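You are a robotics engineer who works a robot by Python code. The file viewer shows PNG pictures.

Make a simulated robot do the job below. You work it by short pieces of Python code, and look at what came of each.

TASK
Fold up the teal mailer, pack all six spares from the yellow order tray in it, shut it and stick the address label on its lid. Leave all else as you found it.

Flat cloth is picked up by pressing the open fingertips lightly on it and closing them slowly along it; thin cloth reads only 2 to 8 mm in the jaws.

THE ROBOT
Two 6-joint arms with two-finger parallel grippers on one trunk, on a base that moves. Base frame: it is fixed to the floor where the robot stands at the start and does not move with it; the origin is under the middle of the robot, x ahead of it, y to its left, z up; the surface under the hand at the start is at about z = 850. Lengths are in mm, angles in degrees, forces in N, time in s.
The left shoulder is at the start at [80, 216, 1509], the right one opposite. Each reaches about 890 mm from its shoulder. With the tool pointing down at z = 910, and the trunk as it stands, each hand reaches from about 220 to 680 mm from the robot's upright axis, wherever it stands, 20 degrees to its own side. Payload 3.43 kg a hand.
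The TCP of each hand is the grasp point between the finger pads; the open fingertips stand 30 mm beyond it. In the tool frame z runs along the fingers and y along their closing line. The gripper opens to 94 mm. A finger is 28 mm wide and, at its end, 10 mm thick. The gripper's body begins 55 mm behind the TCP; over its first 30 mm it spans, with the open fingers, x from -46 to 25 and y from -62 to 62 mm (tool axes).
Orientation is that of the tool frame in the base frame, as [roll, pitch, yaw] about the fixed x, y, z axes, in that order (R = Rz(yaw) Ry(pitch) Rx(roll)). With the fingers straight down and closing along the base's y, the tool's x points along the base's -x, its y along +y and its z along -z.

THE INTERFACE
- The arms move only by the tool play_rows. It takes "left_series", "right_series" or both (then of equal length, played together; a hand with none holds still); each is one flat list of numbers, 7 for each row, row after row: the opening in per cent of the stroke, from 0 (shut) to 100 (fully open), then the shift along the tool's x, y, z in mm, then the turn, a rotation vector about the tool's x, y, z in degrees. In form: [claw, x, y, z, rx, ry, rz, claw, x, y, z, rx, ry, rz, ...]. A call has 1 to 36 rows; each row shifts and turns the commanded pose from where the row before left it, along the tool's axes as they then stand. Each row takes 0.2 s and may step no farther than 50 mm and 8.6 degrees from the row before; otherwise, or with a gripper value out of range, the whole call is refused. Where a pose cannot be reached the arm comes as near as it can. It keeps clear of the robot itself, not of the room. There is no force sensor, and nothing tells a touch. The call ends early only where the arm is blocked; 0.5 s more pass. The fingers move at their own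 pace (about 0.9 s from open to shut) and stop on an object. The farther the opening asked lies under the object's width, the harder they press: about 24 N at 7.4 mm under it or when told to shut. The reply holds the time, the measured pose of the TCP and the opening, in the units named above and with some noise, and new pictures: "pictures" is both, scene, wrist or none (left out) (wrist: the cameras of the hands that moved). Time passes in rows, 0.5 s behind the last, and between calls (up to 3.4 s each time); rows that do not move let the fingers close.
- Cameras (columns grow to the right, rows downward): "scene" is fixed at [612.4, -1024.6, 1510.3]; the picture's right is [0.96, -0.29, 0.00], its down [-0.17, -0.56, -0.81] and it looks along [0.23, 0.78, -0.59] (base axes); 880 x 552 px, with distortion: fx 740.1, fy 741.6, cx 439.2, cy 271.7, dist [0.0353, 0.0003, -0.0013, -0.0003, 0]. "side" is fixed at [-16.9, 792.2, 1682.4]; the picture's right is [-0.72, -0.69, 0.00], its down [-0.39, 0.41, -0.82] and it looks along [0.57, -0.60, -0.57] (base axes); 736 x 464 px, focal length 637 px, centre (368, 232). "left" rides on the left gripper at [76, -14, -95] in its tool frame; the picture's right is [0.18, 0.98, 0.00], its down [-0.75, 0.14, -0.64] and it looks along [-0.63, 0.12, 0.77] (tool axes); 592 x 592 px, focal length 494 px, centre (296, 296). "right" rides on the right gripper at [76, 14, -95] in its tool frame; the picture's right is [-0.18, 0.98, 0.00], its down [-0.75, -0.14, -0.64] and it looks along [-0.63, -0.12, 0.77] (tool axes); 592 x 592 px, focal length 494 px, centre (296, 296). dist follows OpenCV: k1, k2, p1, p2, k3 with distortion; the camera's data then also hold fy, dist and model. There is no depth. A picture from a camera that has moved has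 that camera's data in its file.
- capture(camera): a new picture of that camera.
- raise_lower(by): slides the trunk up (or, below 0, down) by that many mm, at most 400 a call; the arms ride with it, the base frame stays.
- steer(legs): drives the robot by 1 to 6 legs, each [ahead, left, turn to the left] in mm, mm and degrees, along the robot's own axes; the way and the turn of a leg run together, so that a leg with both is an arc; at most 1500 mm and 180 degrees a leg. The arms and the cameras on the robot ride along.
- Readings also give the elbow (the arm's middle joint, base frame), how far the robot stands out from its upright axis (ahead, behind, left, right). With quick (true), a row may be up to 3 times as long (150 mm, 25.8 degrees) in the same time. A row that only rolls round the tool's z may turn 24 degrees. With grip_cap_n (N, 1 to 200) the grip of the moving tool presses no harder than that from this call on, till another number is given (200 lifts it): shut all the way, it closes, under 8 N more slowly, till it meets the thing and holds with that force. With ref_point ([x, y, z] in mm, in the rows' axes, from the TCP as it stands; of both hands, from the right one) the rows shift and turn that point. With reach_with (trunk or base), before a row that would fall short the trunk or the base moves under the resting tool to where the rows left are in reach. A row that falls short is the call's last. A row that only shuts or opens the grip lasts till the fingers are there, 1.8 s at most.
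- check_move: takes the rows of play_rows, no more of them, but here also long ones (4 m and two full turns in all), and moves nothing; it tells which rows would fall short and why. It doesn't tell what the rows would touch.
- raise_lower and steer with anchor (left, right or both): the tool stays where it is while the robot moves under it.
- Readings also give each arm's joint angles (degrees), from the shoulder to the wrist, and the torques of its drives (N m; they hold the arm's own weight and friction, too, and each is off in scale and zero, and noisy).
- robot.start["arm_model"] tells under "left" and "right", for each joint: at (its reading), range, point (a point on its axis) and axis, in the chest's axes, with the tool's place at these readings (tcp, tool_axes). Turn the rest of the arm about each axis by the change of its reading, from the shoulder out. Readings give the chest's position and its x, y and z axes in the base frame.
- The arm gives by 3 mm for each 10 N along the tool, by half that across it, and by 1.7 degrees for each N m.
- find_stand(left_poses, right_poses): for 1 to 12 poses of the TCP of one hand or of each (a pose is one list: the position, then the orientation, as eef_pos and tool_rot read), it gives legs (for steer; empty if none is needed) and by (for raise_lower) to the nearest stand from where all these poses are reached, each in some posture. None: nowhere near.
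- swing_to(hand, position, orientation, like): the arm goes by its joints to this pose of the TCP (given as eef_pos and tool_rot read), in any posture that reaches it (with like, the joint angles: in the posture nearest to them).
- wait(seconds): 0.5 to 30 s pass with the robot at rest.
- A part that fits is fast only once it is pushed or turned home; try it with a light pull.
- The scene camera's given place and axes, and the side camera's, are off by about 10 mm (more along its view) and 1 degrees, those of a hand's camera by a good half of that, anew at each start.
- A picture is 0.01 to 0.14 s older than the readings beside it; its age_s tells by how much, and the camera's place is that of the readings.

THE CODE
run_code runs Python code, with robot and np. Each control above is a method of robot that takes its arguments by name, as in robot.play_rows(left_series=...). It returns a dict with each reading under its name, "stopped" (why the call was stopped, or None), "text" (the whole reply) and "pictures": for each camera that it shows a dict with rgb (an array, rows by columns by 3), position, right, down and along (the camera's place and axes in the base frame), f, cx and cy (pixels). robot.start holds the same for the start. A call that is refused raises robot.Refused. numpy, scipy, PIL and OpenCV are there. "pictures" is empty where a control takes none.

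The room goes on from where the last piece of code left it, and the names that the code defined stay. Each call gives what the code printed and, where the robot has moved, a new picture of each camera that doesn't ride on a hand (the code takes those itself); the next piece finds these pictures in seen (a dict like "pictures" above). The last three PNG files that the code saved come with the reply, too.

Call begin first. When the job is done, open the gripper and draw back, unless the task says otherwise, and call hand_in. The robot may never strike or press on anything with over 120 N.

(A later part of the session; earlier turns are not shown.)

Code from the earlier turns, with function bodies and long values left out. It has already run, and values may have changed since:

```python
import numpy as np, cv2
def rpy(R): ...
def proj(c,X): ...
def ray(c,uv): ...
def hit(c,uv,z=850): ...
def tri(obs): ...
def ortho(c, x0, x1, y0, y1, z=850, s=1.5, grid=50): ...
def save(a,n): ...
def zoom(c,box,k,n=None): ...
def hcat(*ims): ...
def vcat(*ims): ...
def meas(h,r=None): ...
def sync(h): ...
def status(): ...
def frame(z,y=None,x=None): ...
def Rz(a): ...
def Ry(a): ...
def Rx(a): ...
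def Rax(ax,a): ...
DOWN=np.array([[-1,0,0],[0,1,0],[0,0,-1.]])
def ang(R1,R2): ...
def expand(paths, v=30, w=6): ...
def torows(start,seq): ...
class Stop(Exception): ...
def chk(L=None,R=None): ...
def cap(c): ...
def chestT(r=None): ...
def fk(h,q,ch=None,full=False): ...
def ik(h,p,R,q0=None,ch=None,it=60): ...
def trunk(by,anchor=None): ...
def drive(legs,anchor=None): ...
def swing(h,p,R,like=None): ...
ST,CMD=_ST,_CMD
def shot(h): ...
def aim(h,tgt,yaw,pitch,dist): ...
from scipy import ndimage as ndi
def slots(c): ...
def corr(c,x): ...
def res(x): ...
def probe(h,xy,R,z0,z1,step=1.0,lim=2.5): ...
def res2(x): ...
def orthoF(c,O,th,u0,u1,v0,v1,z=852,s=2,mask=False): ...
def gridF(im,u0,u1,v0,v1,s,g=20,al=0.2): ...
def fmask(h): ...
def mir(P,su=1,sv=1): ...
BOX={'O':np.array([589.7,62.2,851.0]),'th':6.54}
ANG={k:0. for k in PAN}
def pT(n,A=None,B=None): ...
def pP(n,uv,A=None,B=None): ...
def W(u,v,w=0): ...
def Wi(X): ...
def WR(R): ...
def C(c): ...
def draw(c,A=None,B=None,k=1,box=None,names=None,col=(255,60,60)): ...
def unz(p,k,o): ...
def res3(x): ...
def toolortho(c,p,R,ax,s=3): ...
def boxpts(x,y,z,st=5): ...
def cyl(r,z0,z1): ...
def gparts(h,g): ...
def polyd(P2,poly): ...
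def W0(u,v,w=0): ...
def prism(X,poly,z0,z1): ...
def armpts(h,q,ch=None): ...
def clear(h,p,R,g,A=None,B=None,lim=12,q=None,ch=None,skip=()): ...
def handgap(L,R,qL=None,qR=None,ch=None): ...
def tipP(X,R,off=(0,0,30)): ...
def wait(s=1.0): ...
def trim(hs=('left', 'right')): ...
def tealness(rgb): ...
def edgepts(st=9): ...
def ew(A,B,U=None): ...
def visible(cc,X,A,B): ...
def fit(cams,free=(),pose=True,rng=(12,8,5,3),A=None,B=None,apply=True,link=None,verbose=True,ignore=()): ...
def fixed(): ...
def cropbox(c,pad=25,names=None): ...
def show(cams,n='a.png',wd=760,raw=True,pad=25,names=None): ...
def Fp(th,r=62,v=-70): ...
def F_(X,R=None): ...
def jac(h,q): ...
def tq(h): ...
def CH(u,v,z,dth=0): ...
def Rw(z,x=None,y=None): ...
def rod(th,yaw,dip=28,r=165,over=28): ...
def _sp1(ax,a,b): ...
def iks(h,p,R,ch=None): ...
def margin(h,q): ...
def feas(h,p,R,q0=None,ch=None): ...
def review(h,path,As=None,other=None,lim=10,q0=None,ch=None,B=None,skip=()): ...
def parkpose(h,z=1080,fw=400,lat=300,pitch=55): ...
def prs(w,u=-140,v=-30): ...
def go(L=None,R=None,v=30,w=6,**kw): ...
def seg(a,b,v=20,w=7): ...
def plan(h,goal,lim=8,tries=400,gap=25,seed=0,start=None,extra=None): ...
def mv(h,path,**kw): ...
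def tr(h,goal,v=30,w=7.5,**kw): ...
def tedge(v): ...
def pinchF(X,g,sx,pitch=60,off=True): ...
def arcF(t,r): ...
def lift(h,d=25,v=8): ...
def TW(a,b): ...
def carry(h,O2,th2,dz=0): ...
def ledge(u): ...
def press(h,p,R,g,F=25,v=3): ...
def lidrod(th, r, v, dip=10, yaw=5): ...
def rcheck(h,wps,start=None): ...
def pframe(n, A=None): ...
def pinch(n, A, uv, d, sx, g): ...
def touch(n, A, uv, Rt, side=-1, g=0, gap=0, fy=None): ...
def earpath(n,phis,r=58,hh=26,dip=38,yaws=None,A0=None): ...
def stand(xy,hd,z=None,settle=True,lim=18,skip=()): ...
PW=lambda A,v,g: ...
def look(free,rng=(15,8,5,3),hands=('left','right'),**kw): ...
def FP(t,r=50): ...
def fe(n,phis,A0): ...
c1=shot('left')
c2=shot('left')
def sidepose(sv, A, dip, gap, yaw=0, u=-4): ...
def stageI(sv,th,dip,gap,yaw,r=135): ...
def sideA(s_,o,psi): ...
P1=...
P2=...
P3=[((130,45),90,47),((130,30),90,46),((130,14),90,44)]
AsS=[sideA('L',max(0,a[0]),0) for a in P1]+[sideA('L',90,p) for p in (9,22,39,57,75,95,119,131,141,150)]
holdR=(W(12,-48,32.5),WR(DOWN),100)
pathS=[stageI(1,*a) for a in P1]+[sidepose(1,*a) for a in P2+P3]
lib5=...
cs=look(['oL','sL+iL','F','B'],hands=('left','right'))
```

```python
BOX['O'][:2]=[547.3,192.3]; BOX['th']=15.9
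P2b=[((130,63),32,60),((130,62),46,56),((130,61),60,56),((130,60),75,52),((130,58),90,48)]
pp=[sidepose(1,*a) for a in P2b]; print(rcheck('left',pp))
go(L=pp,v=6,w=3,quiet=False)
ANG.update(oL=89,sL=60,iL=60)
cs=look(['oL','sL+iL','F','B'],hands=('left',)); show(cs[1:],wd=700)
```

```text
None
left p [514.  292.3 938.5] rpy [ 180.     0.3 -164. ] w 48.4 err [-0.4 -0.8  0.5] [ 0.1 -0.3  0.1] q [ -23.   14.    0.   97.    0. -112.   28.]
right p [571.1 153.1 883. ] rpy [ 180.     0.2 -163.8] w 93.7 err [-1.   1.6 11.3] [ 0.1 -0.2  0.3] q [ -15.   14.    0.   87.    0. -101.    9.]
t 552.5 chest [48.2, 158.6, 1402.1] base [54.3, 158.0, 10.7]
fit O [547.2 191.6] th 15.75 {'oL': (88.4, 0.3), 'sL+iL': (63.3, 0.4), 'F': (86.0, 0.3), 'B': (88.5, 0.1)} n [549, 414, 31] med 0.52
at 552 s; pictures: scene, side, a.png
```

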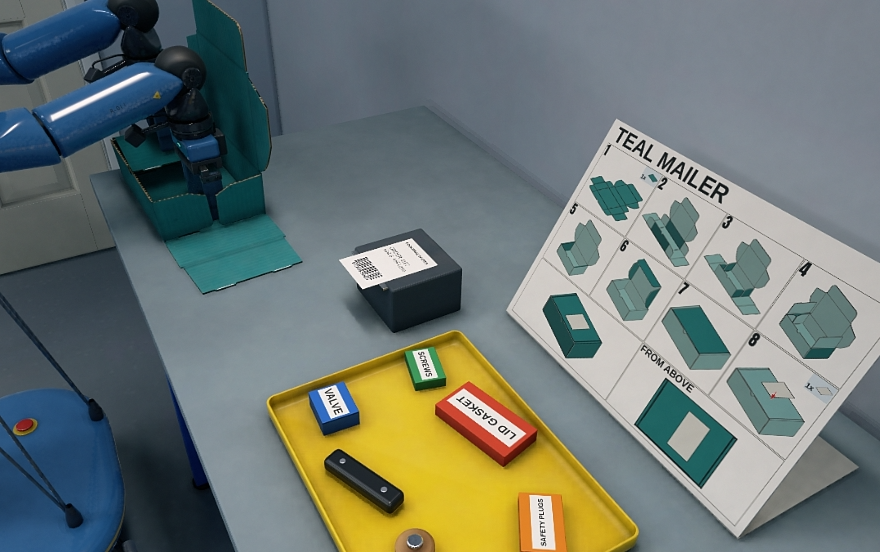

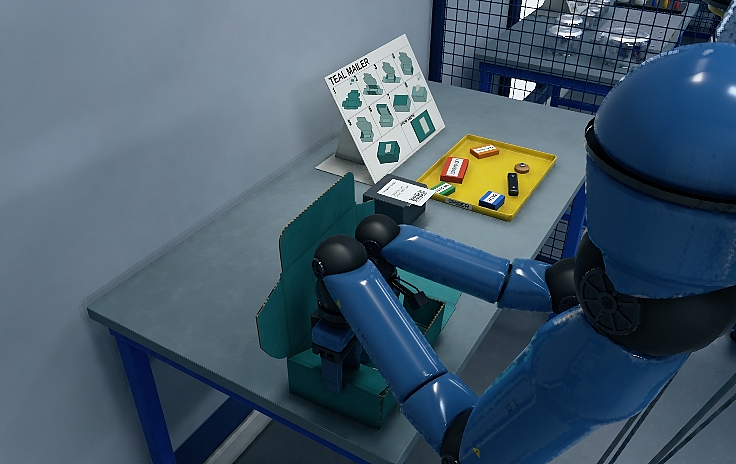

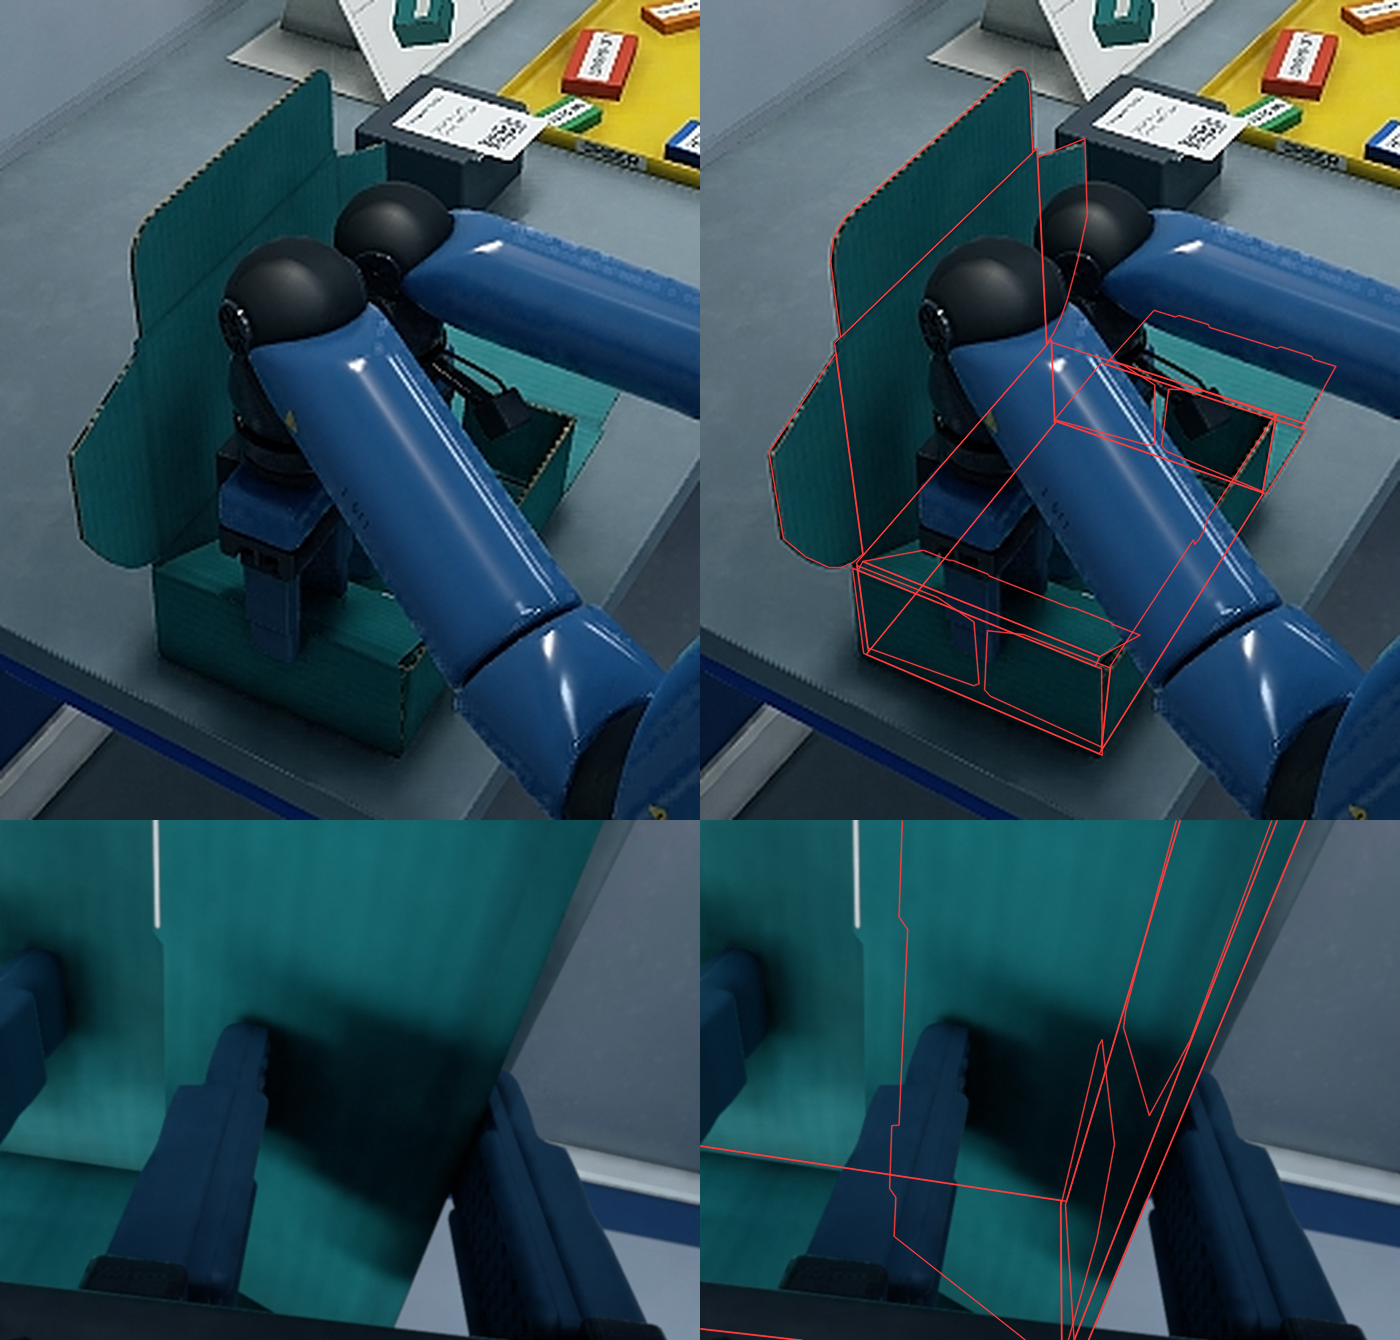

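```python
pp=[sidepose(1,*a) for a in [((130,48),90,48),((130,38),90,43),((130,28),90,38),((130,22),90,32),((130,20),90,26)]]
go(L=pp,v=4,quiet=False)
ANG.update(sL=81,iL=81)
c1=shot('left'); c1r=shot('right')
pp=[sidepose(1,*a) for a in [((130,19),90,21),((130,19),90,21),((130,18),90,16),((130,18),90,16)]]
go(L=pp,v=3,quiet=False); c2=shot('left')
save(hcat(c1['rgb'][:440],c2['rgb'][:440]),'a.png')
```

```text
STOPPED: stopped in row 11 (left hand): the arm was blocked; the commanded pose is now the measured one []
left p [518.9 299.5 932.4] rpy [ 178.5    0.3 -164. ] w 31.1 err [ 7.4 -3.6 32.4] [1.5 0.1 0.3] q [ -23.   15.    0.   96.   -2. -111.   27.]
right p [576.9 152.3 882.6] rpy [ 180.     0.3 -163.9] w 94.1 err [ 4.8  0.8 10.9] [ 0.1 -0.3  0.2] q [ -14.   15.    0.   87.    0. -101.    9.]
t 555.0 chest [52.8, 159.5, 1400.1] base [54.7, 157.9, 10.6]
Traceback (most recent call last):
  File "code77", line 3, in <module>
    go(L=pp,v=4,quiet=False)
    ~~^^^^^^^^^^^^^^^^^^^^^^
Stop: stopped in row 11 (left hand): the arm was blocked; the commanded pose is now the measured one
at 555 s; pictures: scene, side
```

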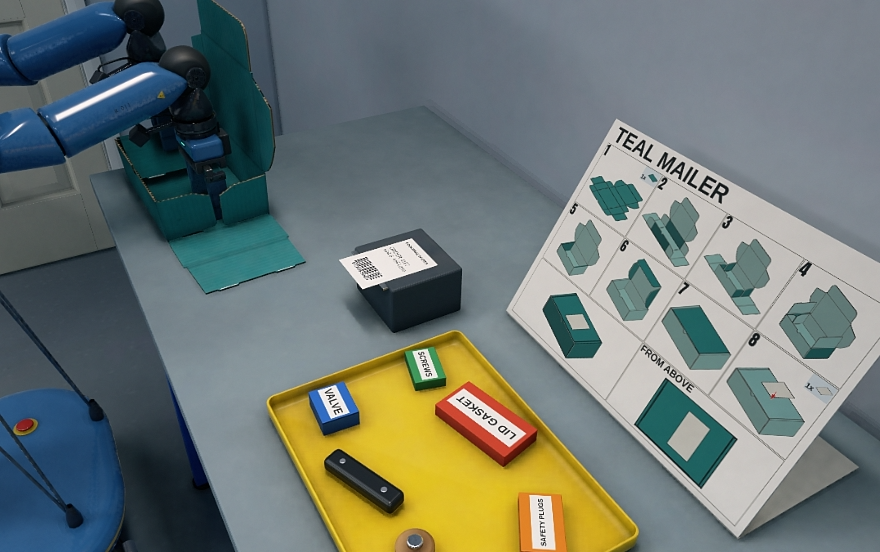

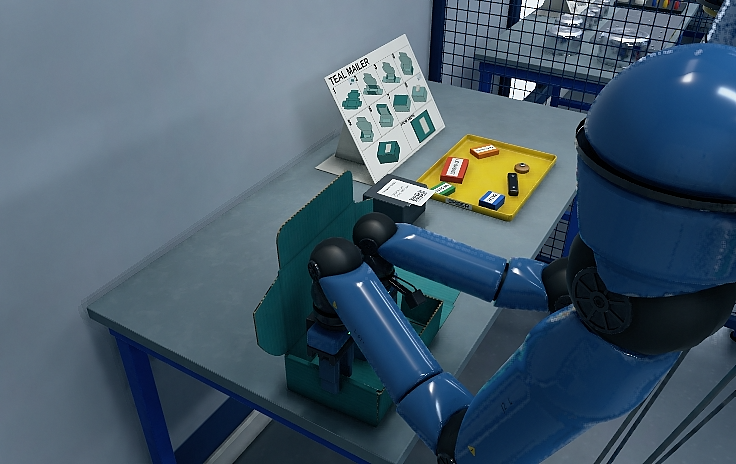

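```python
print(ST['r']['text'][-900:])
c1=shot('left'); c2=shot('right'); sa,sb=fixed()
save(vcat(hcat(zoom(c1,(0,0,592,440),1.3),zoom(c2,(0,0,592,440),1.3)),hcat(zoom(sa,(90,90,290,260),4),zoom(sb,(250,290,450,450),4))),'a.png')
print(Wi(meas('left')[0]))
```

```text
.4]
left_tool_rot: [178.5, 0.3, -164.0]
left_grip_width: 31.1
left_joint angles: [-22.7, 14.7, 0.0, 96.0, -1.6, -111.2, 27.4]
left_joint torques: [-1.13, 10.51, -0.71, 4.36, 0.42, 0.08, 0.09]
left_elbow: [217.3, 359.6, 1059.7]
right_eef_pos: [576.9, 152.3, 882.6]
right_tool_rot: [180.0, 0.3, -163.9]
right_grip_width: 94.1
right_joint angles: [-14.3, 14.9, 0.0, 86.9, 0.0, -101.4, 9.0]
right_joint torques: [-0.5, 10.46, 0.55, 4.68, 0.41, -0.05, -0.07]
right_elbow: [288.0, 15.1, 1059.5]
left joints allow a turn about the tool's z of: [200.0, -140.0]
trunk travel left (down, up): [-734.0, 106.0]
robot x, y, heading: [54.7, 157.9, 10.6]
stands out: [562.0, 393.0, 348.0, 349.0]
chest position: [52.8, 159.5, 1400.1]
chest axes: [[0.9825, 0.1864, -0.0007], [-0.1864, 0.9825, 0.0], [0.0007, 0.0002, 1.0]]
stopped in row 11 (left hand): the arm was blocked; the commanded pose is now the measured one
[  2.1 111.5  82.4]
at 555 s; pictures: a.png
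```

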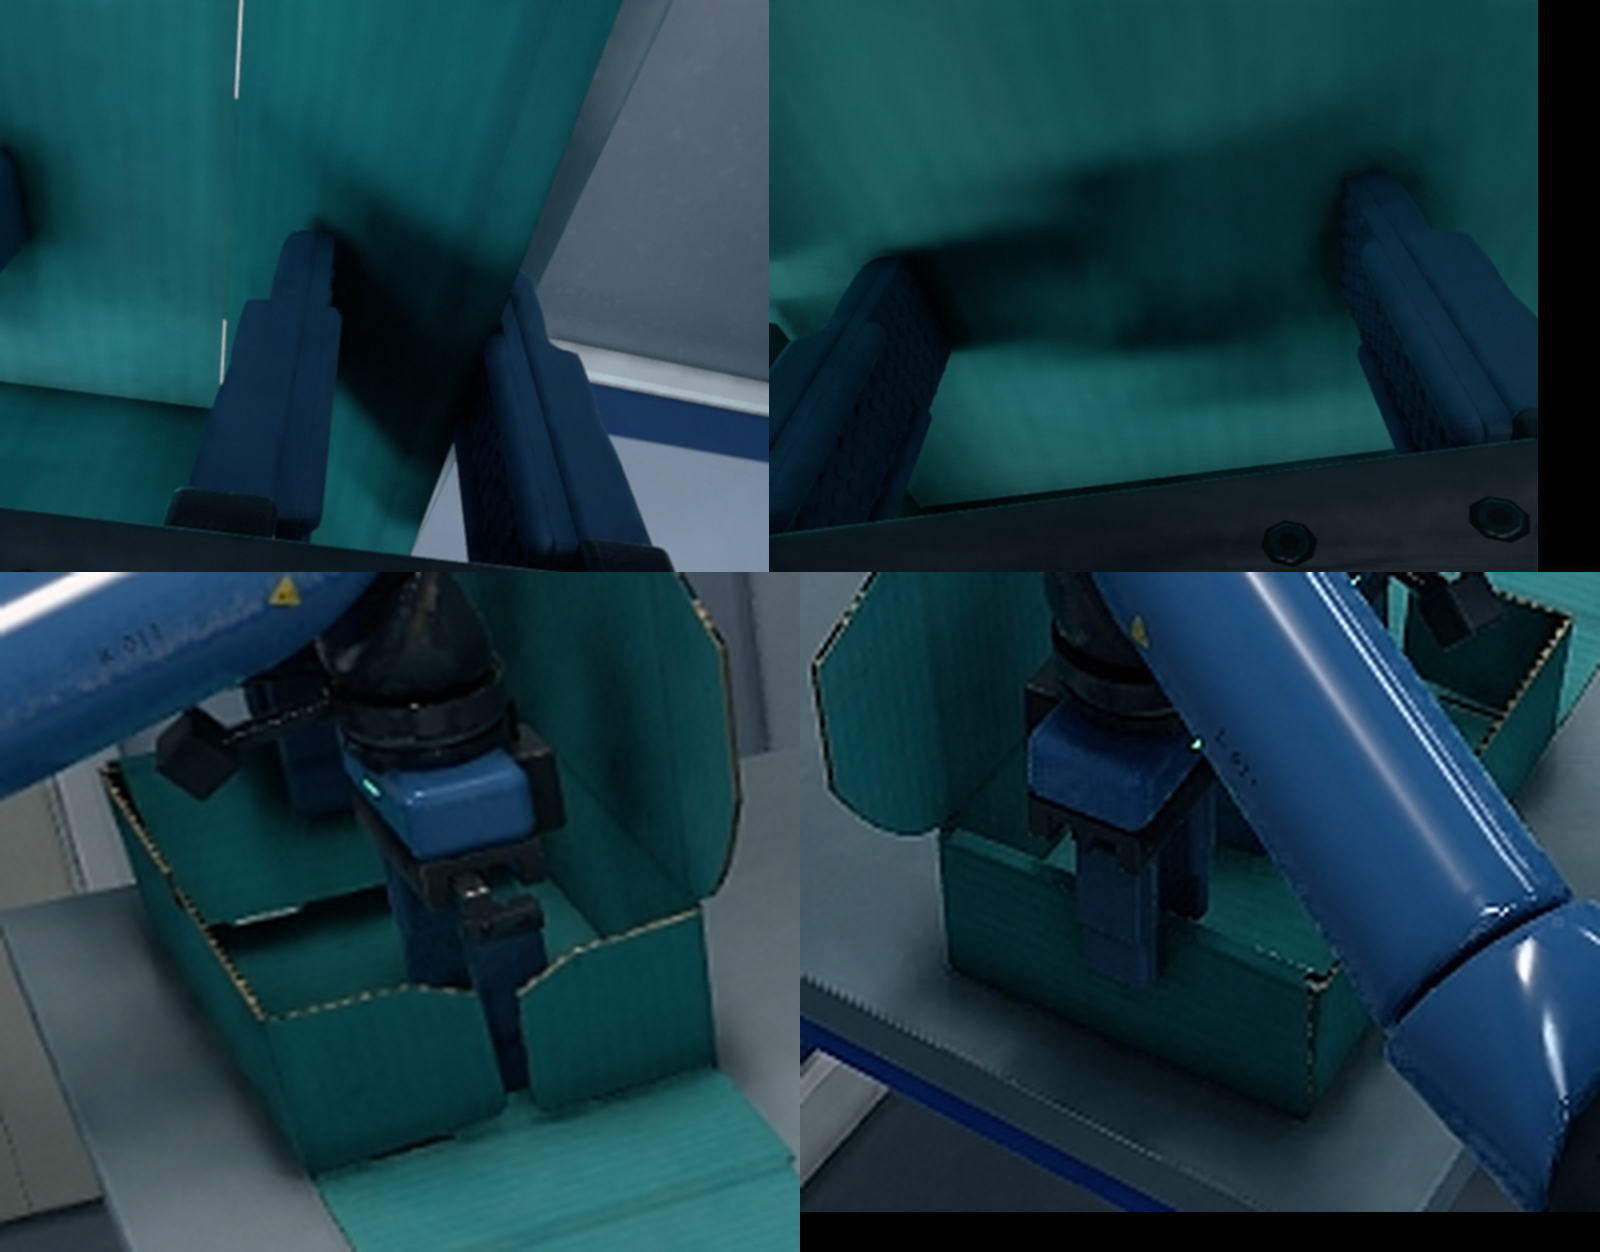

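```python
def gm(h,path,step=6,w=3,maxerr=5.5,maxrot=2.2,verbose=False,cap=None):
    # guarded move: short calls, stops when the hand lags its aim
    path=path if isinstance(path,list) else [path]
    out=expand({h:path},step,w*1.5)[h]
    for i,wp in enumerate(out):
        mv(h,[tuple(wp)],v=max(step/2,3)+0.01,w=w,cap=cap); p,R=meas(h); e=p-CMD[h][0]; a=ang(R,CMD[h][1])
        if verbose: print(i,Wi(p),'e',Rz(BOX['th']).T@e,round(a,1),'w',ST['r'][h+'_grip_width'])
        if np.linalg.norm(e)>maxerr or a>maxrot:
            print('GUARD',h,i,len(out),'at',Wi(p),'err',Rz(BOX['th']).T@e,round(a,1),'w',ST['r'][h+'_grip_width']); return False
    return True
CMD['left'][2]=36/0.94
go(L=[(CMD['left'][0]+[0,0,3],None)],v=3); status()
ANG.update(sL=69,iL=69)
cs=look(['oL','sL+iL','F','B'],hands=('left',),rng=(10,6,4,3))
pp=[sidepose(1,*a) for a in [((130.5,52),80,38),((130.5,40),80,38),((130.5,30),81,33),((130.5,22),82,28)]]
ok=gm('left',pp,verbose=True)
c1=shot('left'); sa,sb=fixed()
save(hcat(zoom(c1,(0,0,592,440),1.3),zoom(sb,(250,290,450,450),3.5)),'a.png')
```

```text
left p [516.8 298.8 932.8] rpy [ 179.     0.1 -164. ] w 36.6 err [-2.1 -0.7 -2.6] [-0.5  0.1 -0. ] q [ -23.   15.    0.   96.   -1. -111.   28.]
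right p [576.5 151.9 882.9] rpy [-180.     0.5 -163.8] w 94.1 err [ 4.4  0.4 11.2] [ 0.1 -0.5  0.3] q [ -14.   15.    0.   87.    0. -101.    9.]
t 555.5 chest [51.2, 158.8, 1401.5] base [54.3, 157.9, 10.7]
fit O [553.1 189.8] th 15.49 {'oL': (87.7, 0.3), 'sL+iL': (68.2, 0.1), 'F': (85.6, 0.3), 'B': (88.3, 0.1)} n [517, 417, 40] med 0.49
0 [ -6.5 115.9  82.6] e [-2.8  0.3 -2.6] 0.5 w 39.0
1 [ -4.7 116.6  81.5] e [-0.8  0.3 -3.5] 0.4 w 38.5
2 [ -5.  120.   81.4] e [-1.   3.  -3.4] 0.2 w 30.8
3 [ -6.1 118.1  75.9] e [-2.1  1.1 -2.9] 0.3 w 37.8
4 [ -6.7 117.6  70.2] e [-2.7  0.6 -2.6] 0.3 w 37.8
5 [ -6.4 117.6  66.3] e [-2.4 -0.4 -1.2] 0.4 w 33.5
6 [ -5.5 119.9  59.2] e [-1.5  1.  -3. ] 0.7 w 33.4
7 [ -5.6 121.   54.9] e [-1.6  1.2 -3. ] 0.5 w 29.1
8 [ -6.5 120.3  50.6] e [-2.5 -0.5 -3.1] 0.8 w 29.0
at 564 s; pictures: scene, side, a.png
```

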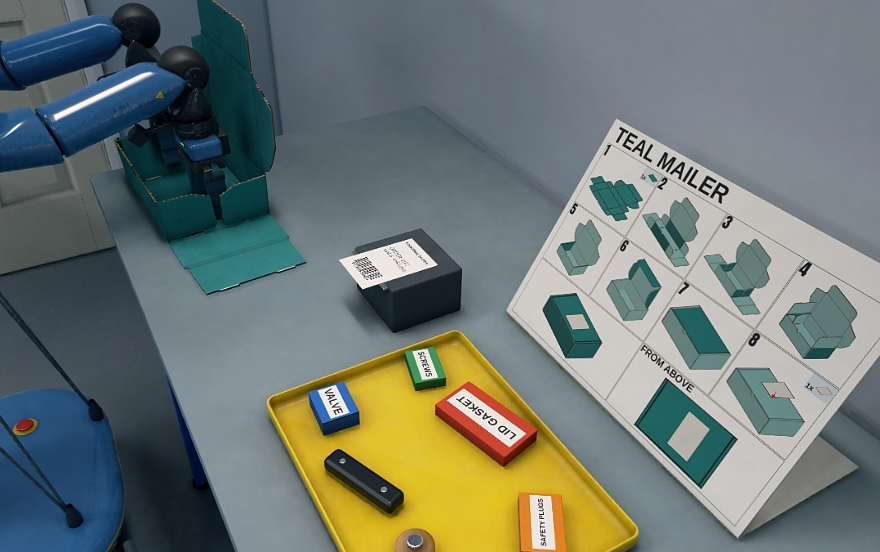

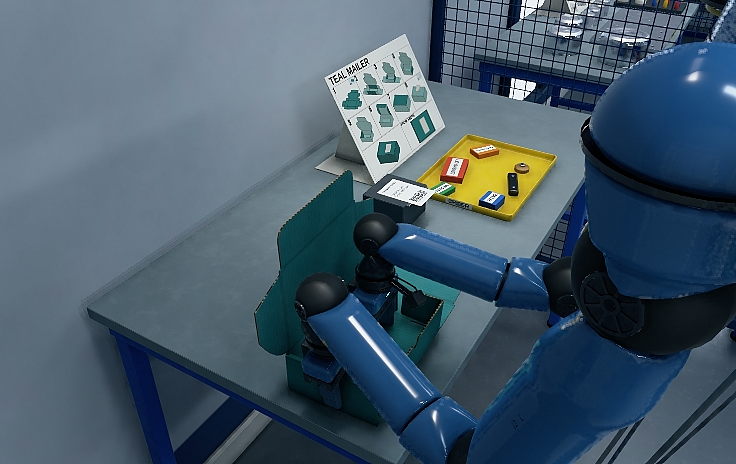

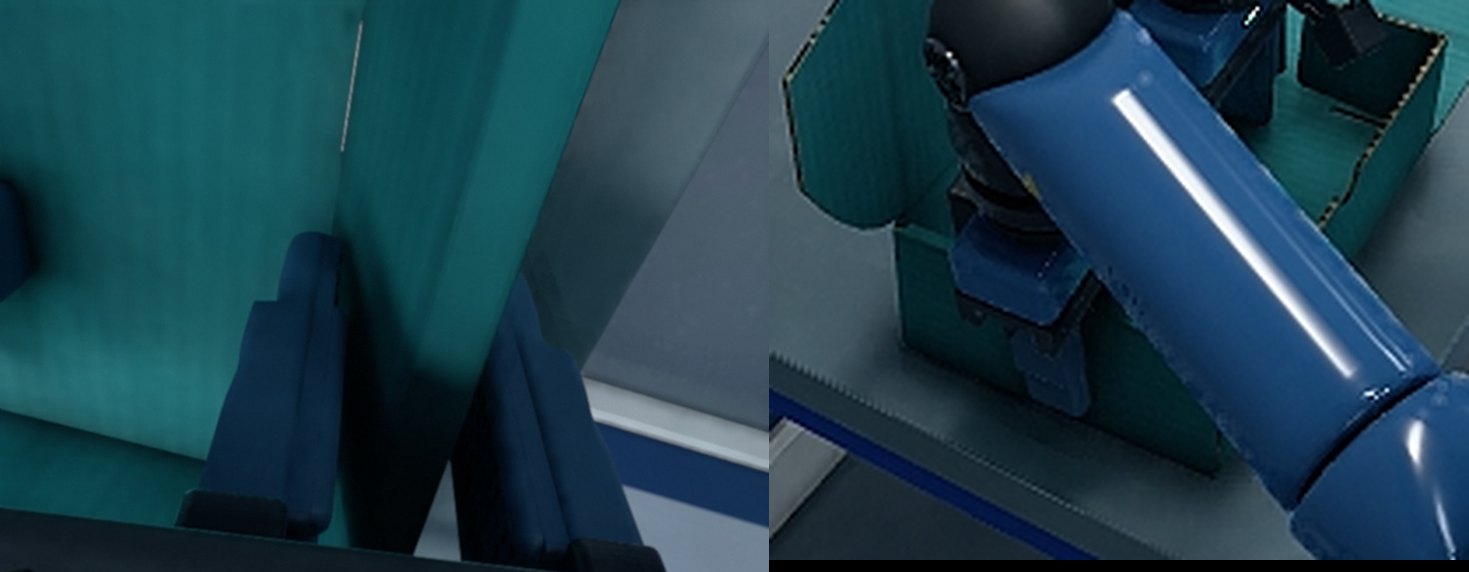

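```python
CMD['left'][0]=CMD['left'][0]+WR(np.array([-2.1,0.3,-2.7]))
ims=[]
for a in [((130.5,19),85,24),((130,18),88,19),((129.5,18),90,14),((129.5,18),90,9)]:
    p=sidepose(1,*a); ok=gm('left',[p,p],verbose=True); ims.append(shot('left')['rgb'][:440])
    if not ok: break
save(vcat(hcat(*ims[:2]),hcat(*ims[-2:])),'a.png')
```

```text
0 [ -4.8 120.   51.7] e [-0.8 -1.2  1.8] 1.1 w 27.8
1 [ -4.8 120.   51.7] e [-0.8 -1.1  1.8] 1.1 w 27.8
0 [ -4.3 120.6  53.2] e [-0.3 -0.9  4.9] 2.1 w 26.3
1 [ -4.4 120.8  53.2] e [-0.4 -0.8  4.9] 2.1 w 26.4
0 [ -4.2 120.4  53.5] e [-0.2 -2.1  5.5] 2.6 w 27.0
GUARD left 0 2 at [ -4.2 120.4  53.5] err [-0.2 -2.1  5.5] 2.6 w 27.0
at 567 s; pictures: scene, side, a.png
```

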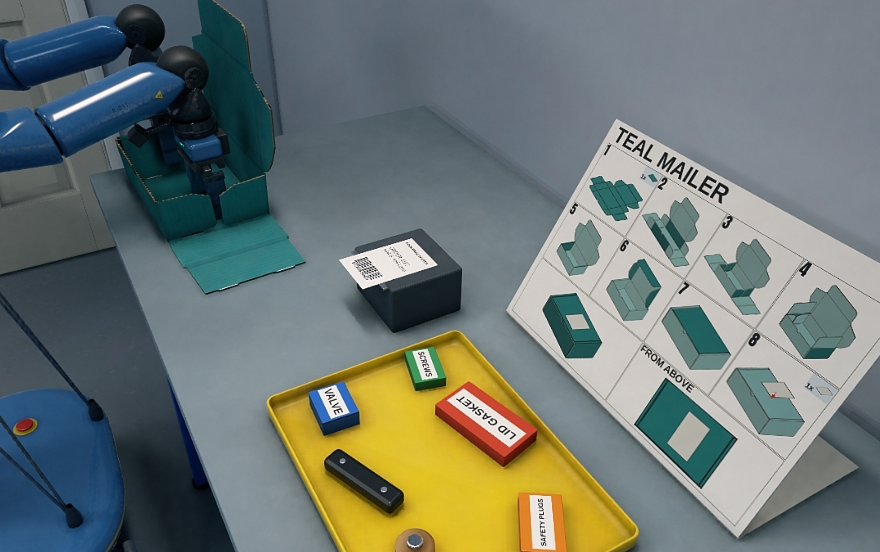

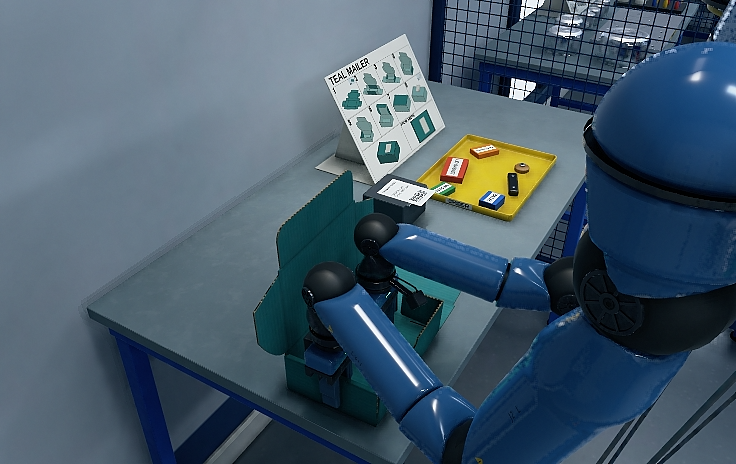

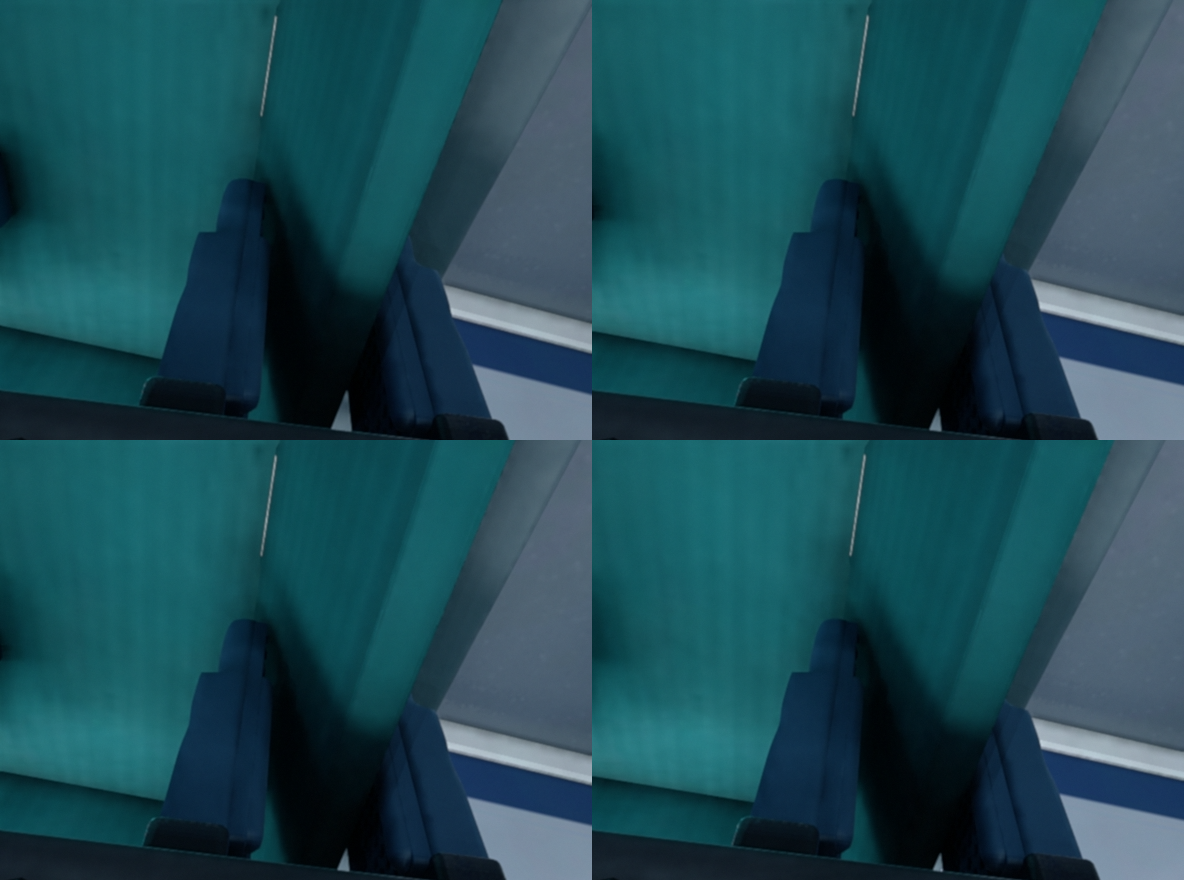

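```python
p=sidepose(1,(131,21),85,35); go(L=[p,p,p],v=4)
ok=gm('left',[sidepose(1,(131,8),86,35)],verbose=True)
ims=[shot('left')['rgb'][:440]]
for a in [((130.5,8),87,27),((130.5,9),88,22),((130,10.5),89,17),((130,12),90,12)]:
    p=sidepose(1,*a); ok=ok and gm('left',[p,p],verbose=True); ims.append(shot('left')['rgb'][:440])
    if not ok: break
save(vcat(hcat(*ims[:2]),hcat(*ims[-2:])),'a.png')
```

```text
0 [ -5.2 117.7  47.2] e [-1.2  1.7 -0.8] 0.6 w 35.0
1 [ -5.5 117.4  44.6] e [-1.5  1.6  1. ] 0.6 w 35.4
2 [ -5.7 116.7  39.3] e [-1.7  1.   0.2] 0.6 w 35.4
0 [ -5.9 118.5  38.8] e [-1.9 -0.1  0.1] 0.8 w 30.6
1 [ -6.  118.6  38.7] e [-2.  0.  0.] 0.9 w 30.3
0 [ -5.6 121.   39.5] e [-1.6  0.5  0.1] 1.7 w 27.8
1 [ -5.8 121.2  40.2] e [-1.8  0.6  0.8] 1.6 w 27.4
0 [ -6.2 122.6  41.9] e [-2.2  0.6  1.3] 1.9 w 24.4
1 [ -5.3 122.2  41.5] e [-1.3  0.1  0.9] 1.9 w 22.7
0 [ -4.7 123.4  41.4] e [-0.7 -0.6 -0.6] 1.5 w 19.3
1 [ -4.7 124.   41.2] e [-0.7 -0.  -0.8] 1.5 w 18.2
at 576 s; pictures: scene, side, a.png
```

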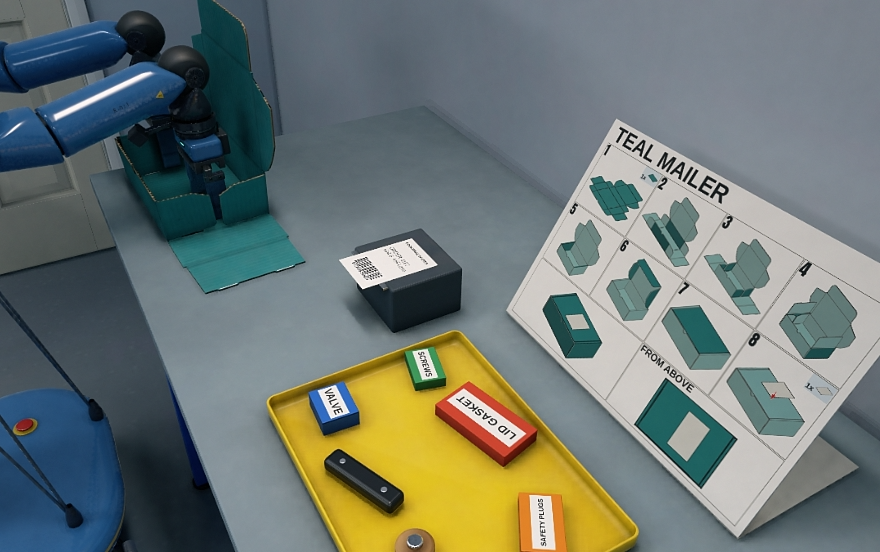

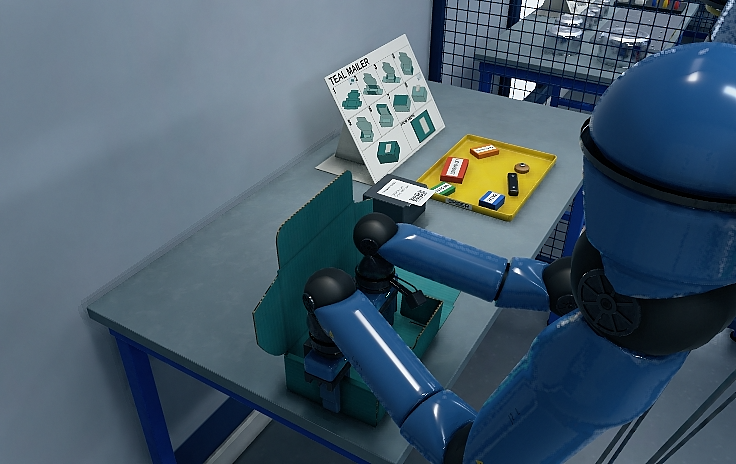

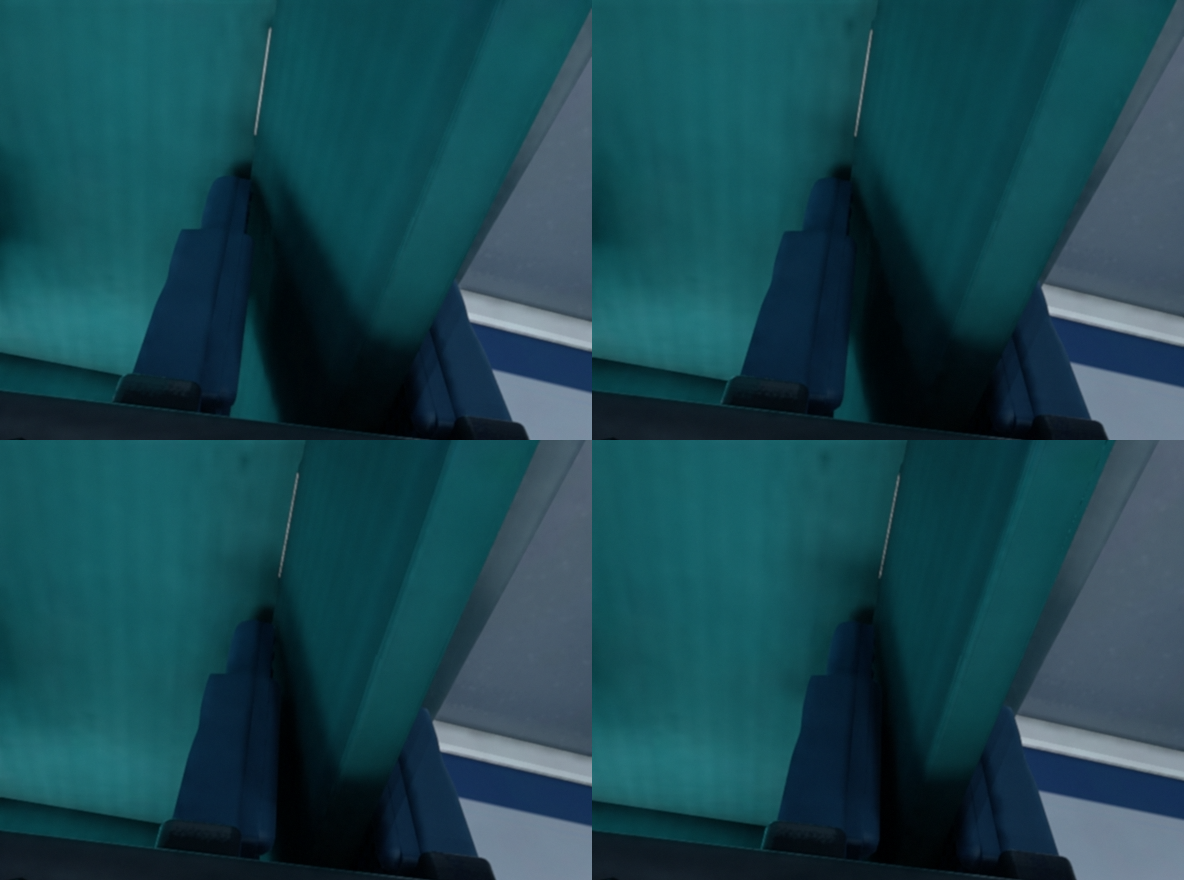

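```python
p=sidepose(1,(129.5,12.5),90,9); p=(p[0],p[1],0)
gm('left',[p,p,p],verbose=True); ims=[shot('left')['rgb'][:440]]
wait(1.5); print(ST['r']['left_grip_width']); ims.append(shot('left')['rgb'][:440])
save(hcat(*ims),'a.png')
```

```text
0 [ -7.3 125.6  41.8] e [-3.3  0.6 -0.7] 1.1 w 16.9
1 [ -7.2 125.7  41.5] e [-3.2  0.7 -1. ] 1.1 w 16.8
2 [ -7.2 125.7  41.5] e [-3.2  0.7 -1. ] 1.0 w 16.8
16.9
at 579 s; pictures: scene, side, a.png
```

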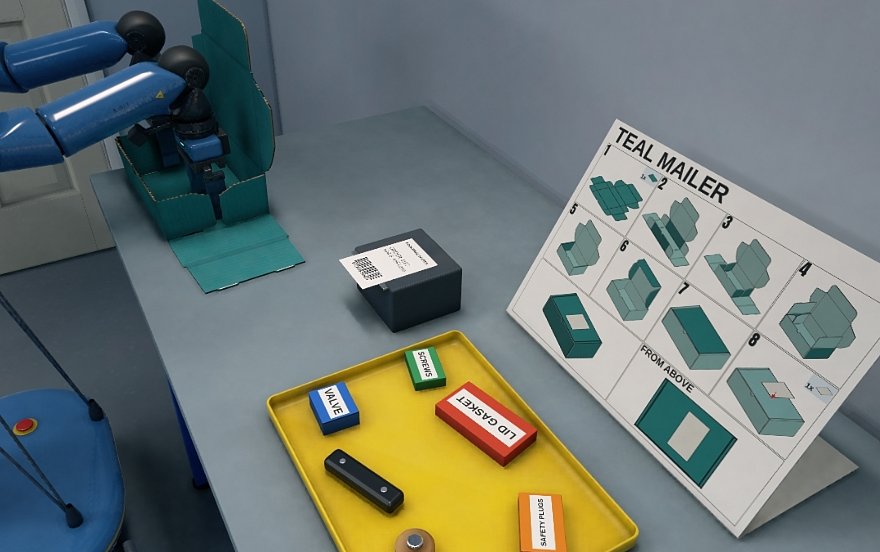

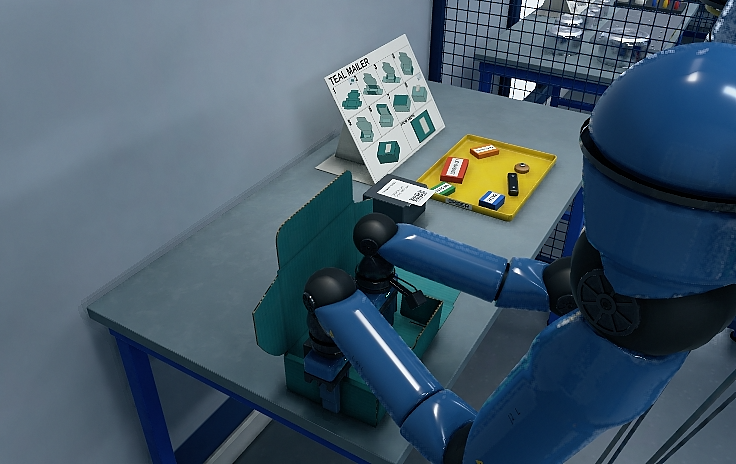

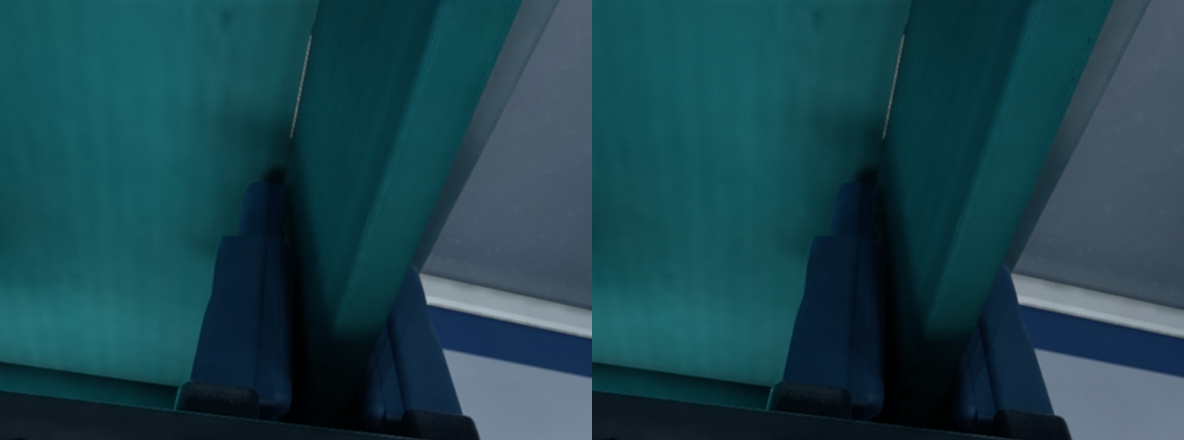

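```python
def tabpos(c):
    a=c['rgb'].astype(float); m=(a[...,0]>0.62*a[...,1])&(a[...,1]>50)&(a[...,2]<1.25*a[...,1])
    lab,n=ndi.label(m,np.ones((3,3))); out=[]
    for i in range(1,n+1):
        yy,xx=np.nonzero(lab==i)
        if 25<len(xx)<900:
            X=Wi(hit(C(c),np.c_[xx,yy],854))
            if 90<abs(X[:,1].mean())<130 and np.ptp(X[:,1])<8: out.append((np.round(X[:,0].min()),np.round(X[:,0].max()),round(X[:,1].mean(),1),len(xx)))
    return out
print(tabpos(shot('left')))
def innerpose(sv,v,w,dip,gap,u=-4):
    # (v,w): the inner finger's pad tip edge
    d=np.radians(dip); return sidepose(sv,np.array([v,w])-gap*np.array([-np.sin(d),np.cos(d)]),dip,gap,0,u)
ims=[]
p=innerpose(1,114.5,9,91,24); gm('left',[p,p],verbose=True)
for a in [(116,8,96,24),(118,8,97,20),(120,8,97,15)]:
    p=innerpose(1,*a); ok=gm('left',[p,p],verbose=True,maxrot=3); c=shot('left'); print(tabpos(c)); ims.append(c['rgb'][:440])
    if not ok: break
save(hcat(*ims),'a.png')
```

```text
[(np.float64(-55.0), np.float64(-29.0), np.float64(115.0), 286)]
0 [ -6.  126.7  38.8] e [-2.   0.8 -0.4] 0.4 w 23.7
1 [ -6.1 126.6  38.9] e [-2.1  0.7 -0.3] 0.3 w 23.7
0 [ -6.4 126.6  39.7] e [-2.4  1.2  0.6] 0.3 w 23.7
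1 [ -5.8 126.8  39.8] e [-1.8  2.   0.7] 0.6 w 25.1
2 [ -5.8 126.8  39.8] e [-1.8  2.   0.7] 0.6 w 25.1
[(np.float64(-54.0), np.float64(-29.0), np.float64(115.9), 307)]
0 [ -5.3 125.8  40.2] e [-1.3  1.5  1.2] 1.4 w 22.7
1 [ -5.4 125.8  40.2] e [-1.4  1.6  1.2] 1.3 w 22.7
[(np.float64(-54.0), np.float64(-29.0), np.float64(116.8), 299), (np.float64(142.0), np.float64(147.0), np.float64(128.6), 43)]
0 [ -5.6 125.8  40. ] e [-1.6  2.   1.3] 1.1 w 17.7
1 [ -5.6 125.8  40. ] e [-1.6  2.   1.3] 1.1 w 17.6
[(np.float64(-60.0), np.float64(-33.0), np.float64(118.3), 340)]
at 585 s; pictures: scene, side, a.png
```

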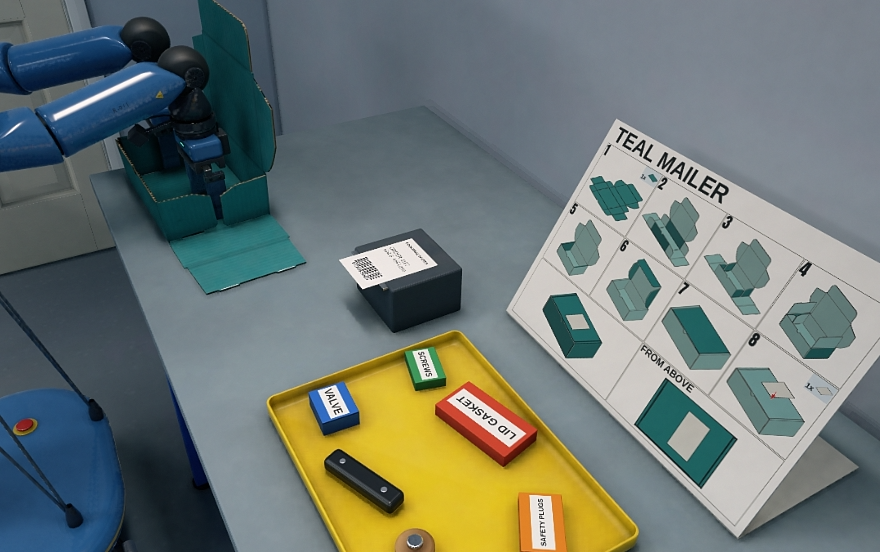

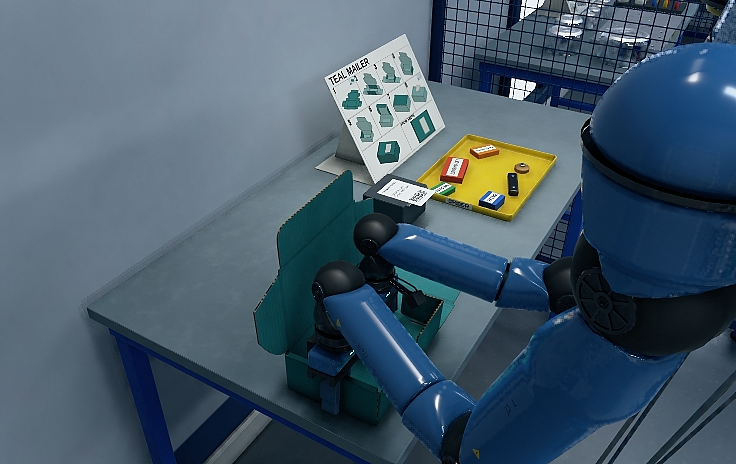

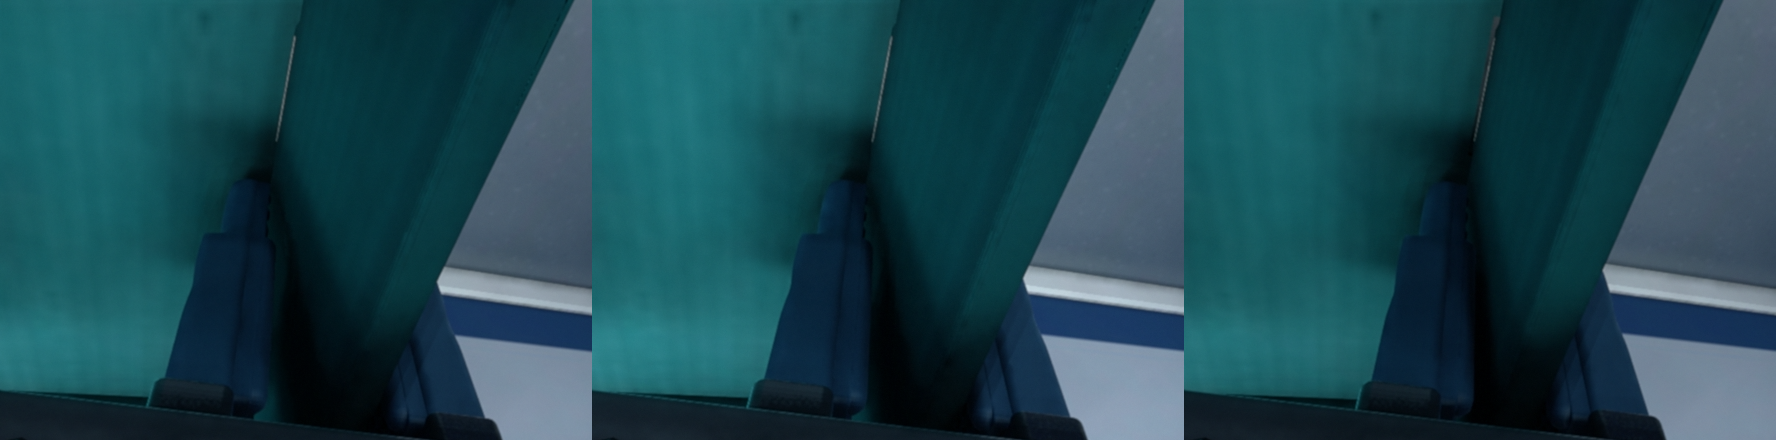

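```python
ims=[]
for a in [(121.5,7.5,97,10),(122,6,96,6)]:
    p=innerpose(1,*a); ok=gm('left',[p,p],verbose=True,maxrot=3); c=shot('left'); print(tabpos(c)); ims.append(zoom(c,(180,0,460,280),2))
    if not ok: break
p=sidepose(1,(139,9),90,28); gm('left',[p,p],verbose=True); c=shot('left'); print(tabpos(c)); ims.append(zoom(c,(180,0,460,280),2))
save(hcat(*ims),'a.png')
```

```text
0 [ -5.3 125.5  38.9] e [-1.3  2.7  1. ] 2.3 w 16.2
1 [ -5.4 125.5  38.9] e [-1.4  2.7  1. ] 2.3 w 16.2
[(np.float64(-59.0), np.float64(-35.0), np.float64(118.3), 327)]
0 [ -5.4 125.3  38.8] e [-1.4  3.5  2.7] 1.9 w 15.5
1 [ -5.4 125.3  38.8] e [-1.4  3.5  2.7] 1.9 w 15.5
[(np.float64(-59.0), np.float64(-35.0), np.float64(117.9), 328)]
0 [ -5.1 123.8  38.2] e [-1.1  0.3  0.6] 0.6 w 27.8
1 [ -5.2 126.9  40.1] e [-1.2  1.9  1.1] 0.2 w 27.8
2 [ -5.2 126.7  40. ] e [-1.2  1.7  1. ] 0.1 w 27.8
[(np.float64(-54.0), np.float64(-30.0), np.float64(117.9), 222)]
at 588 s; pictures: scene, side, a.png
```

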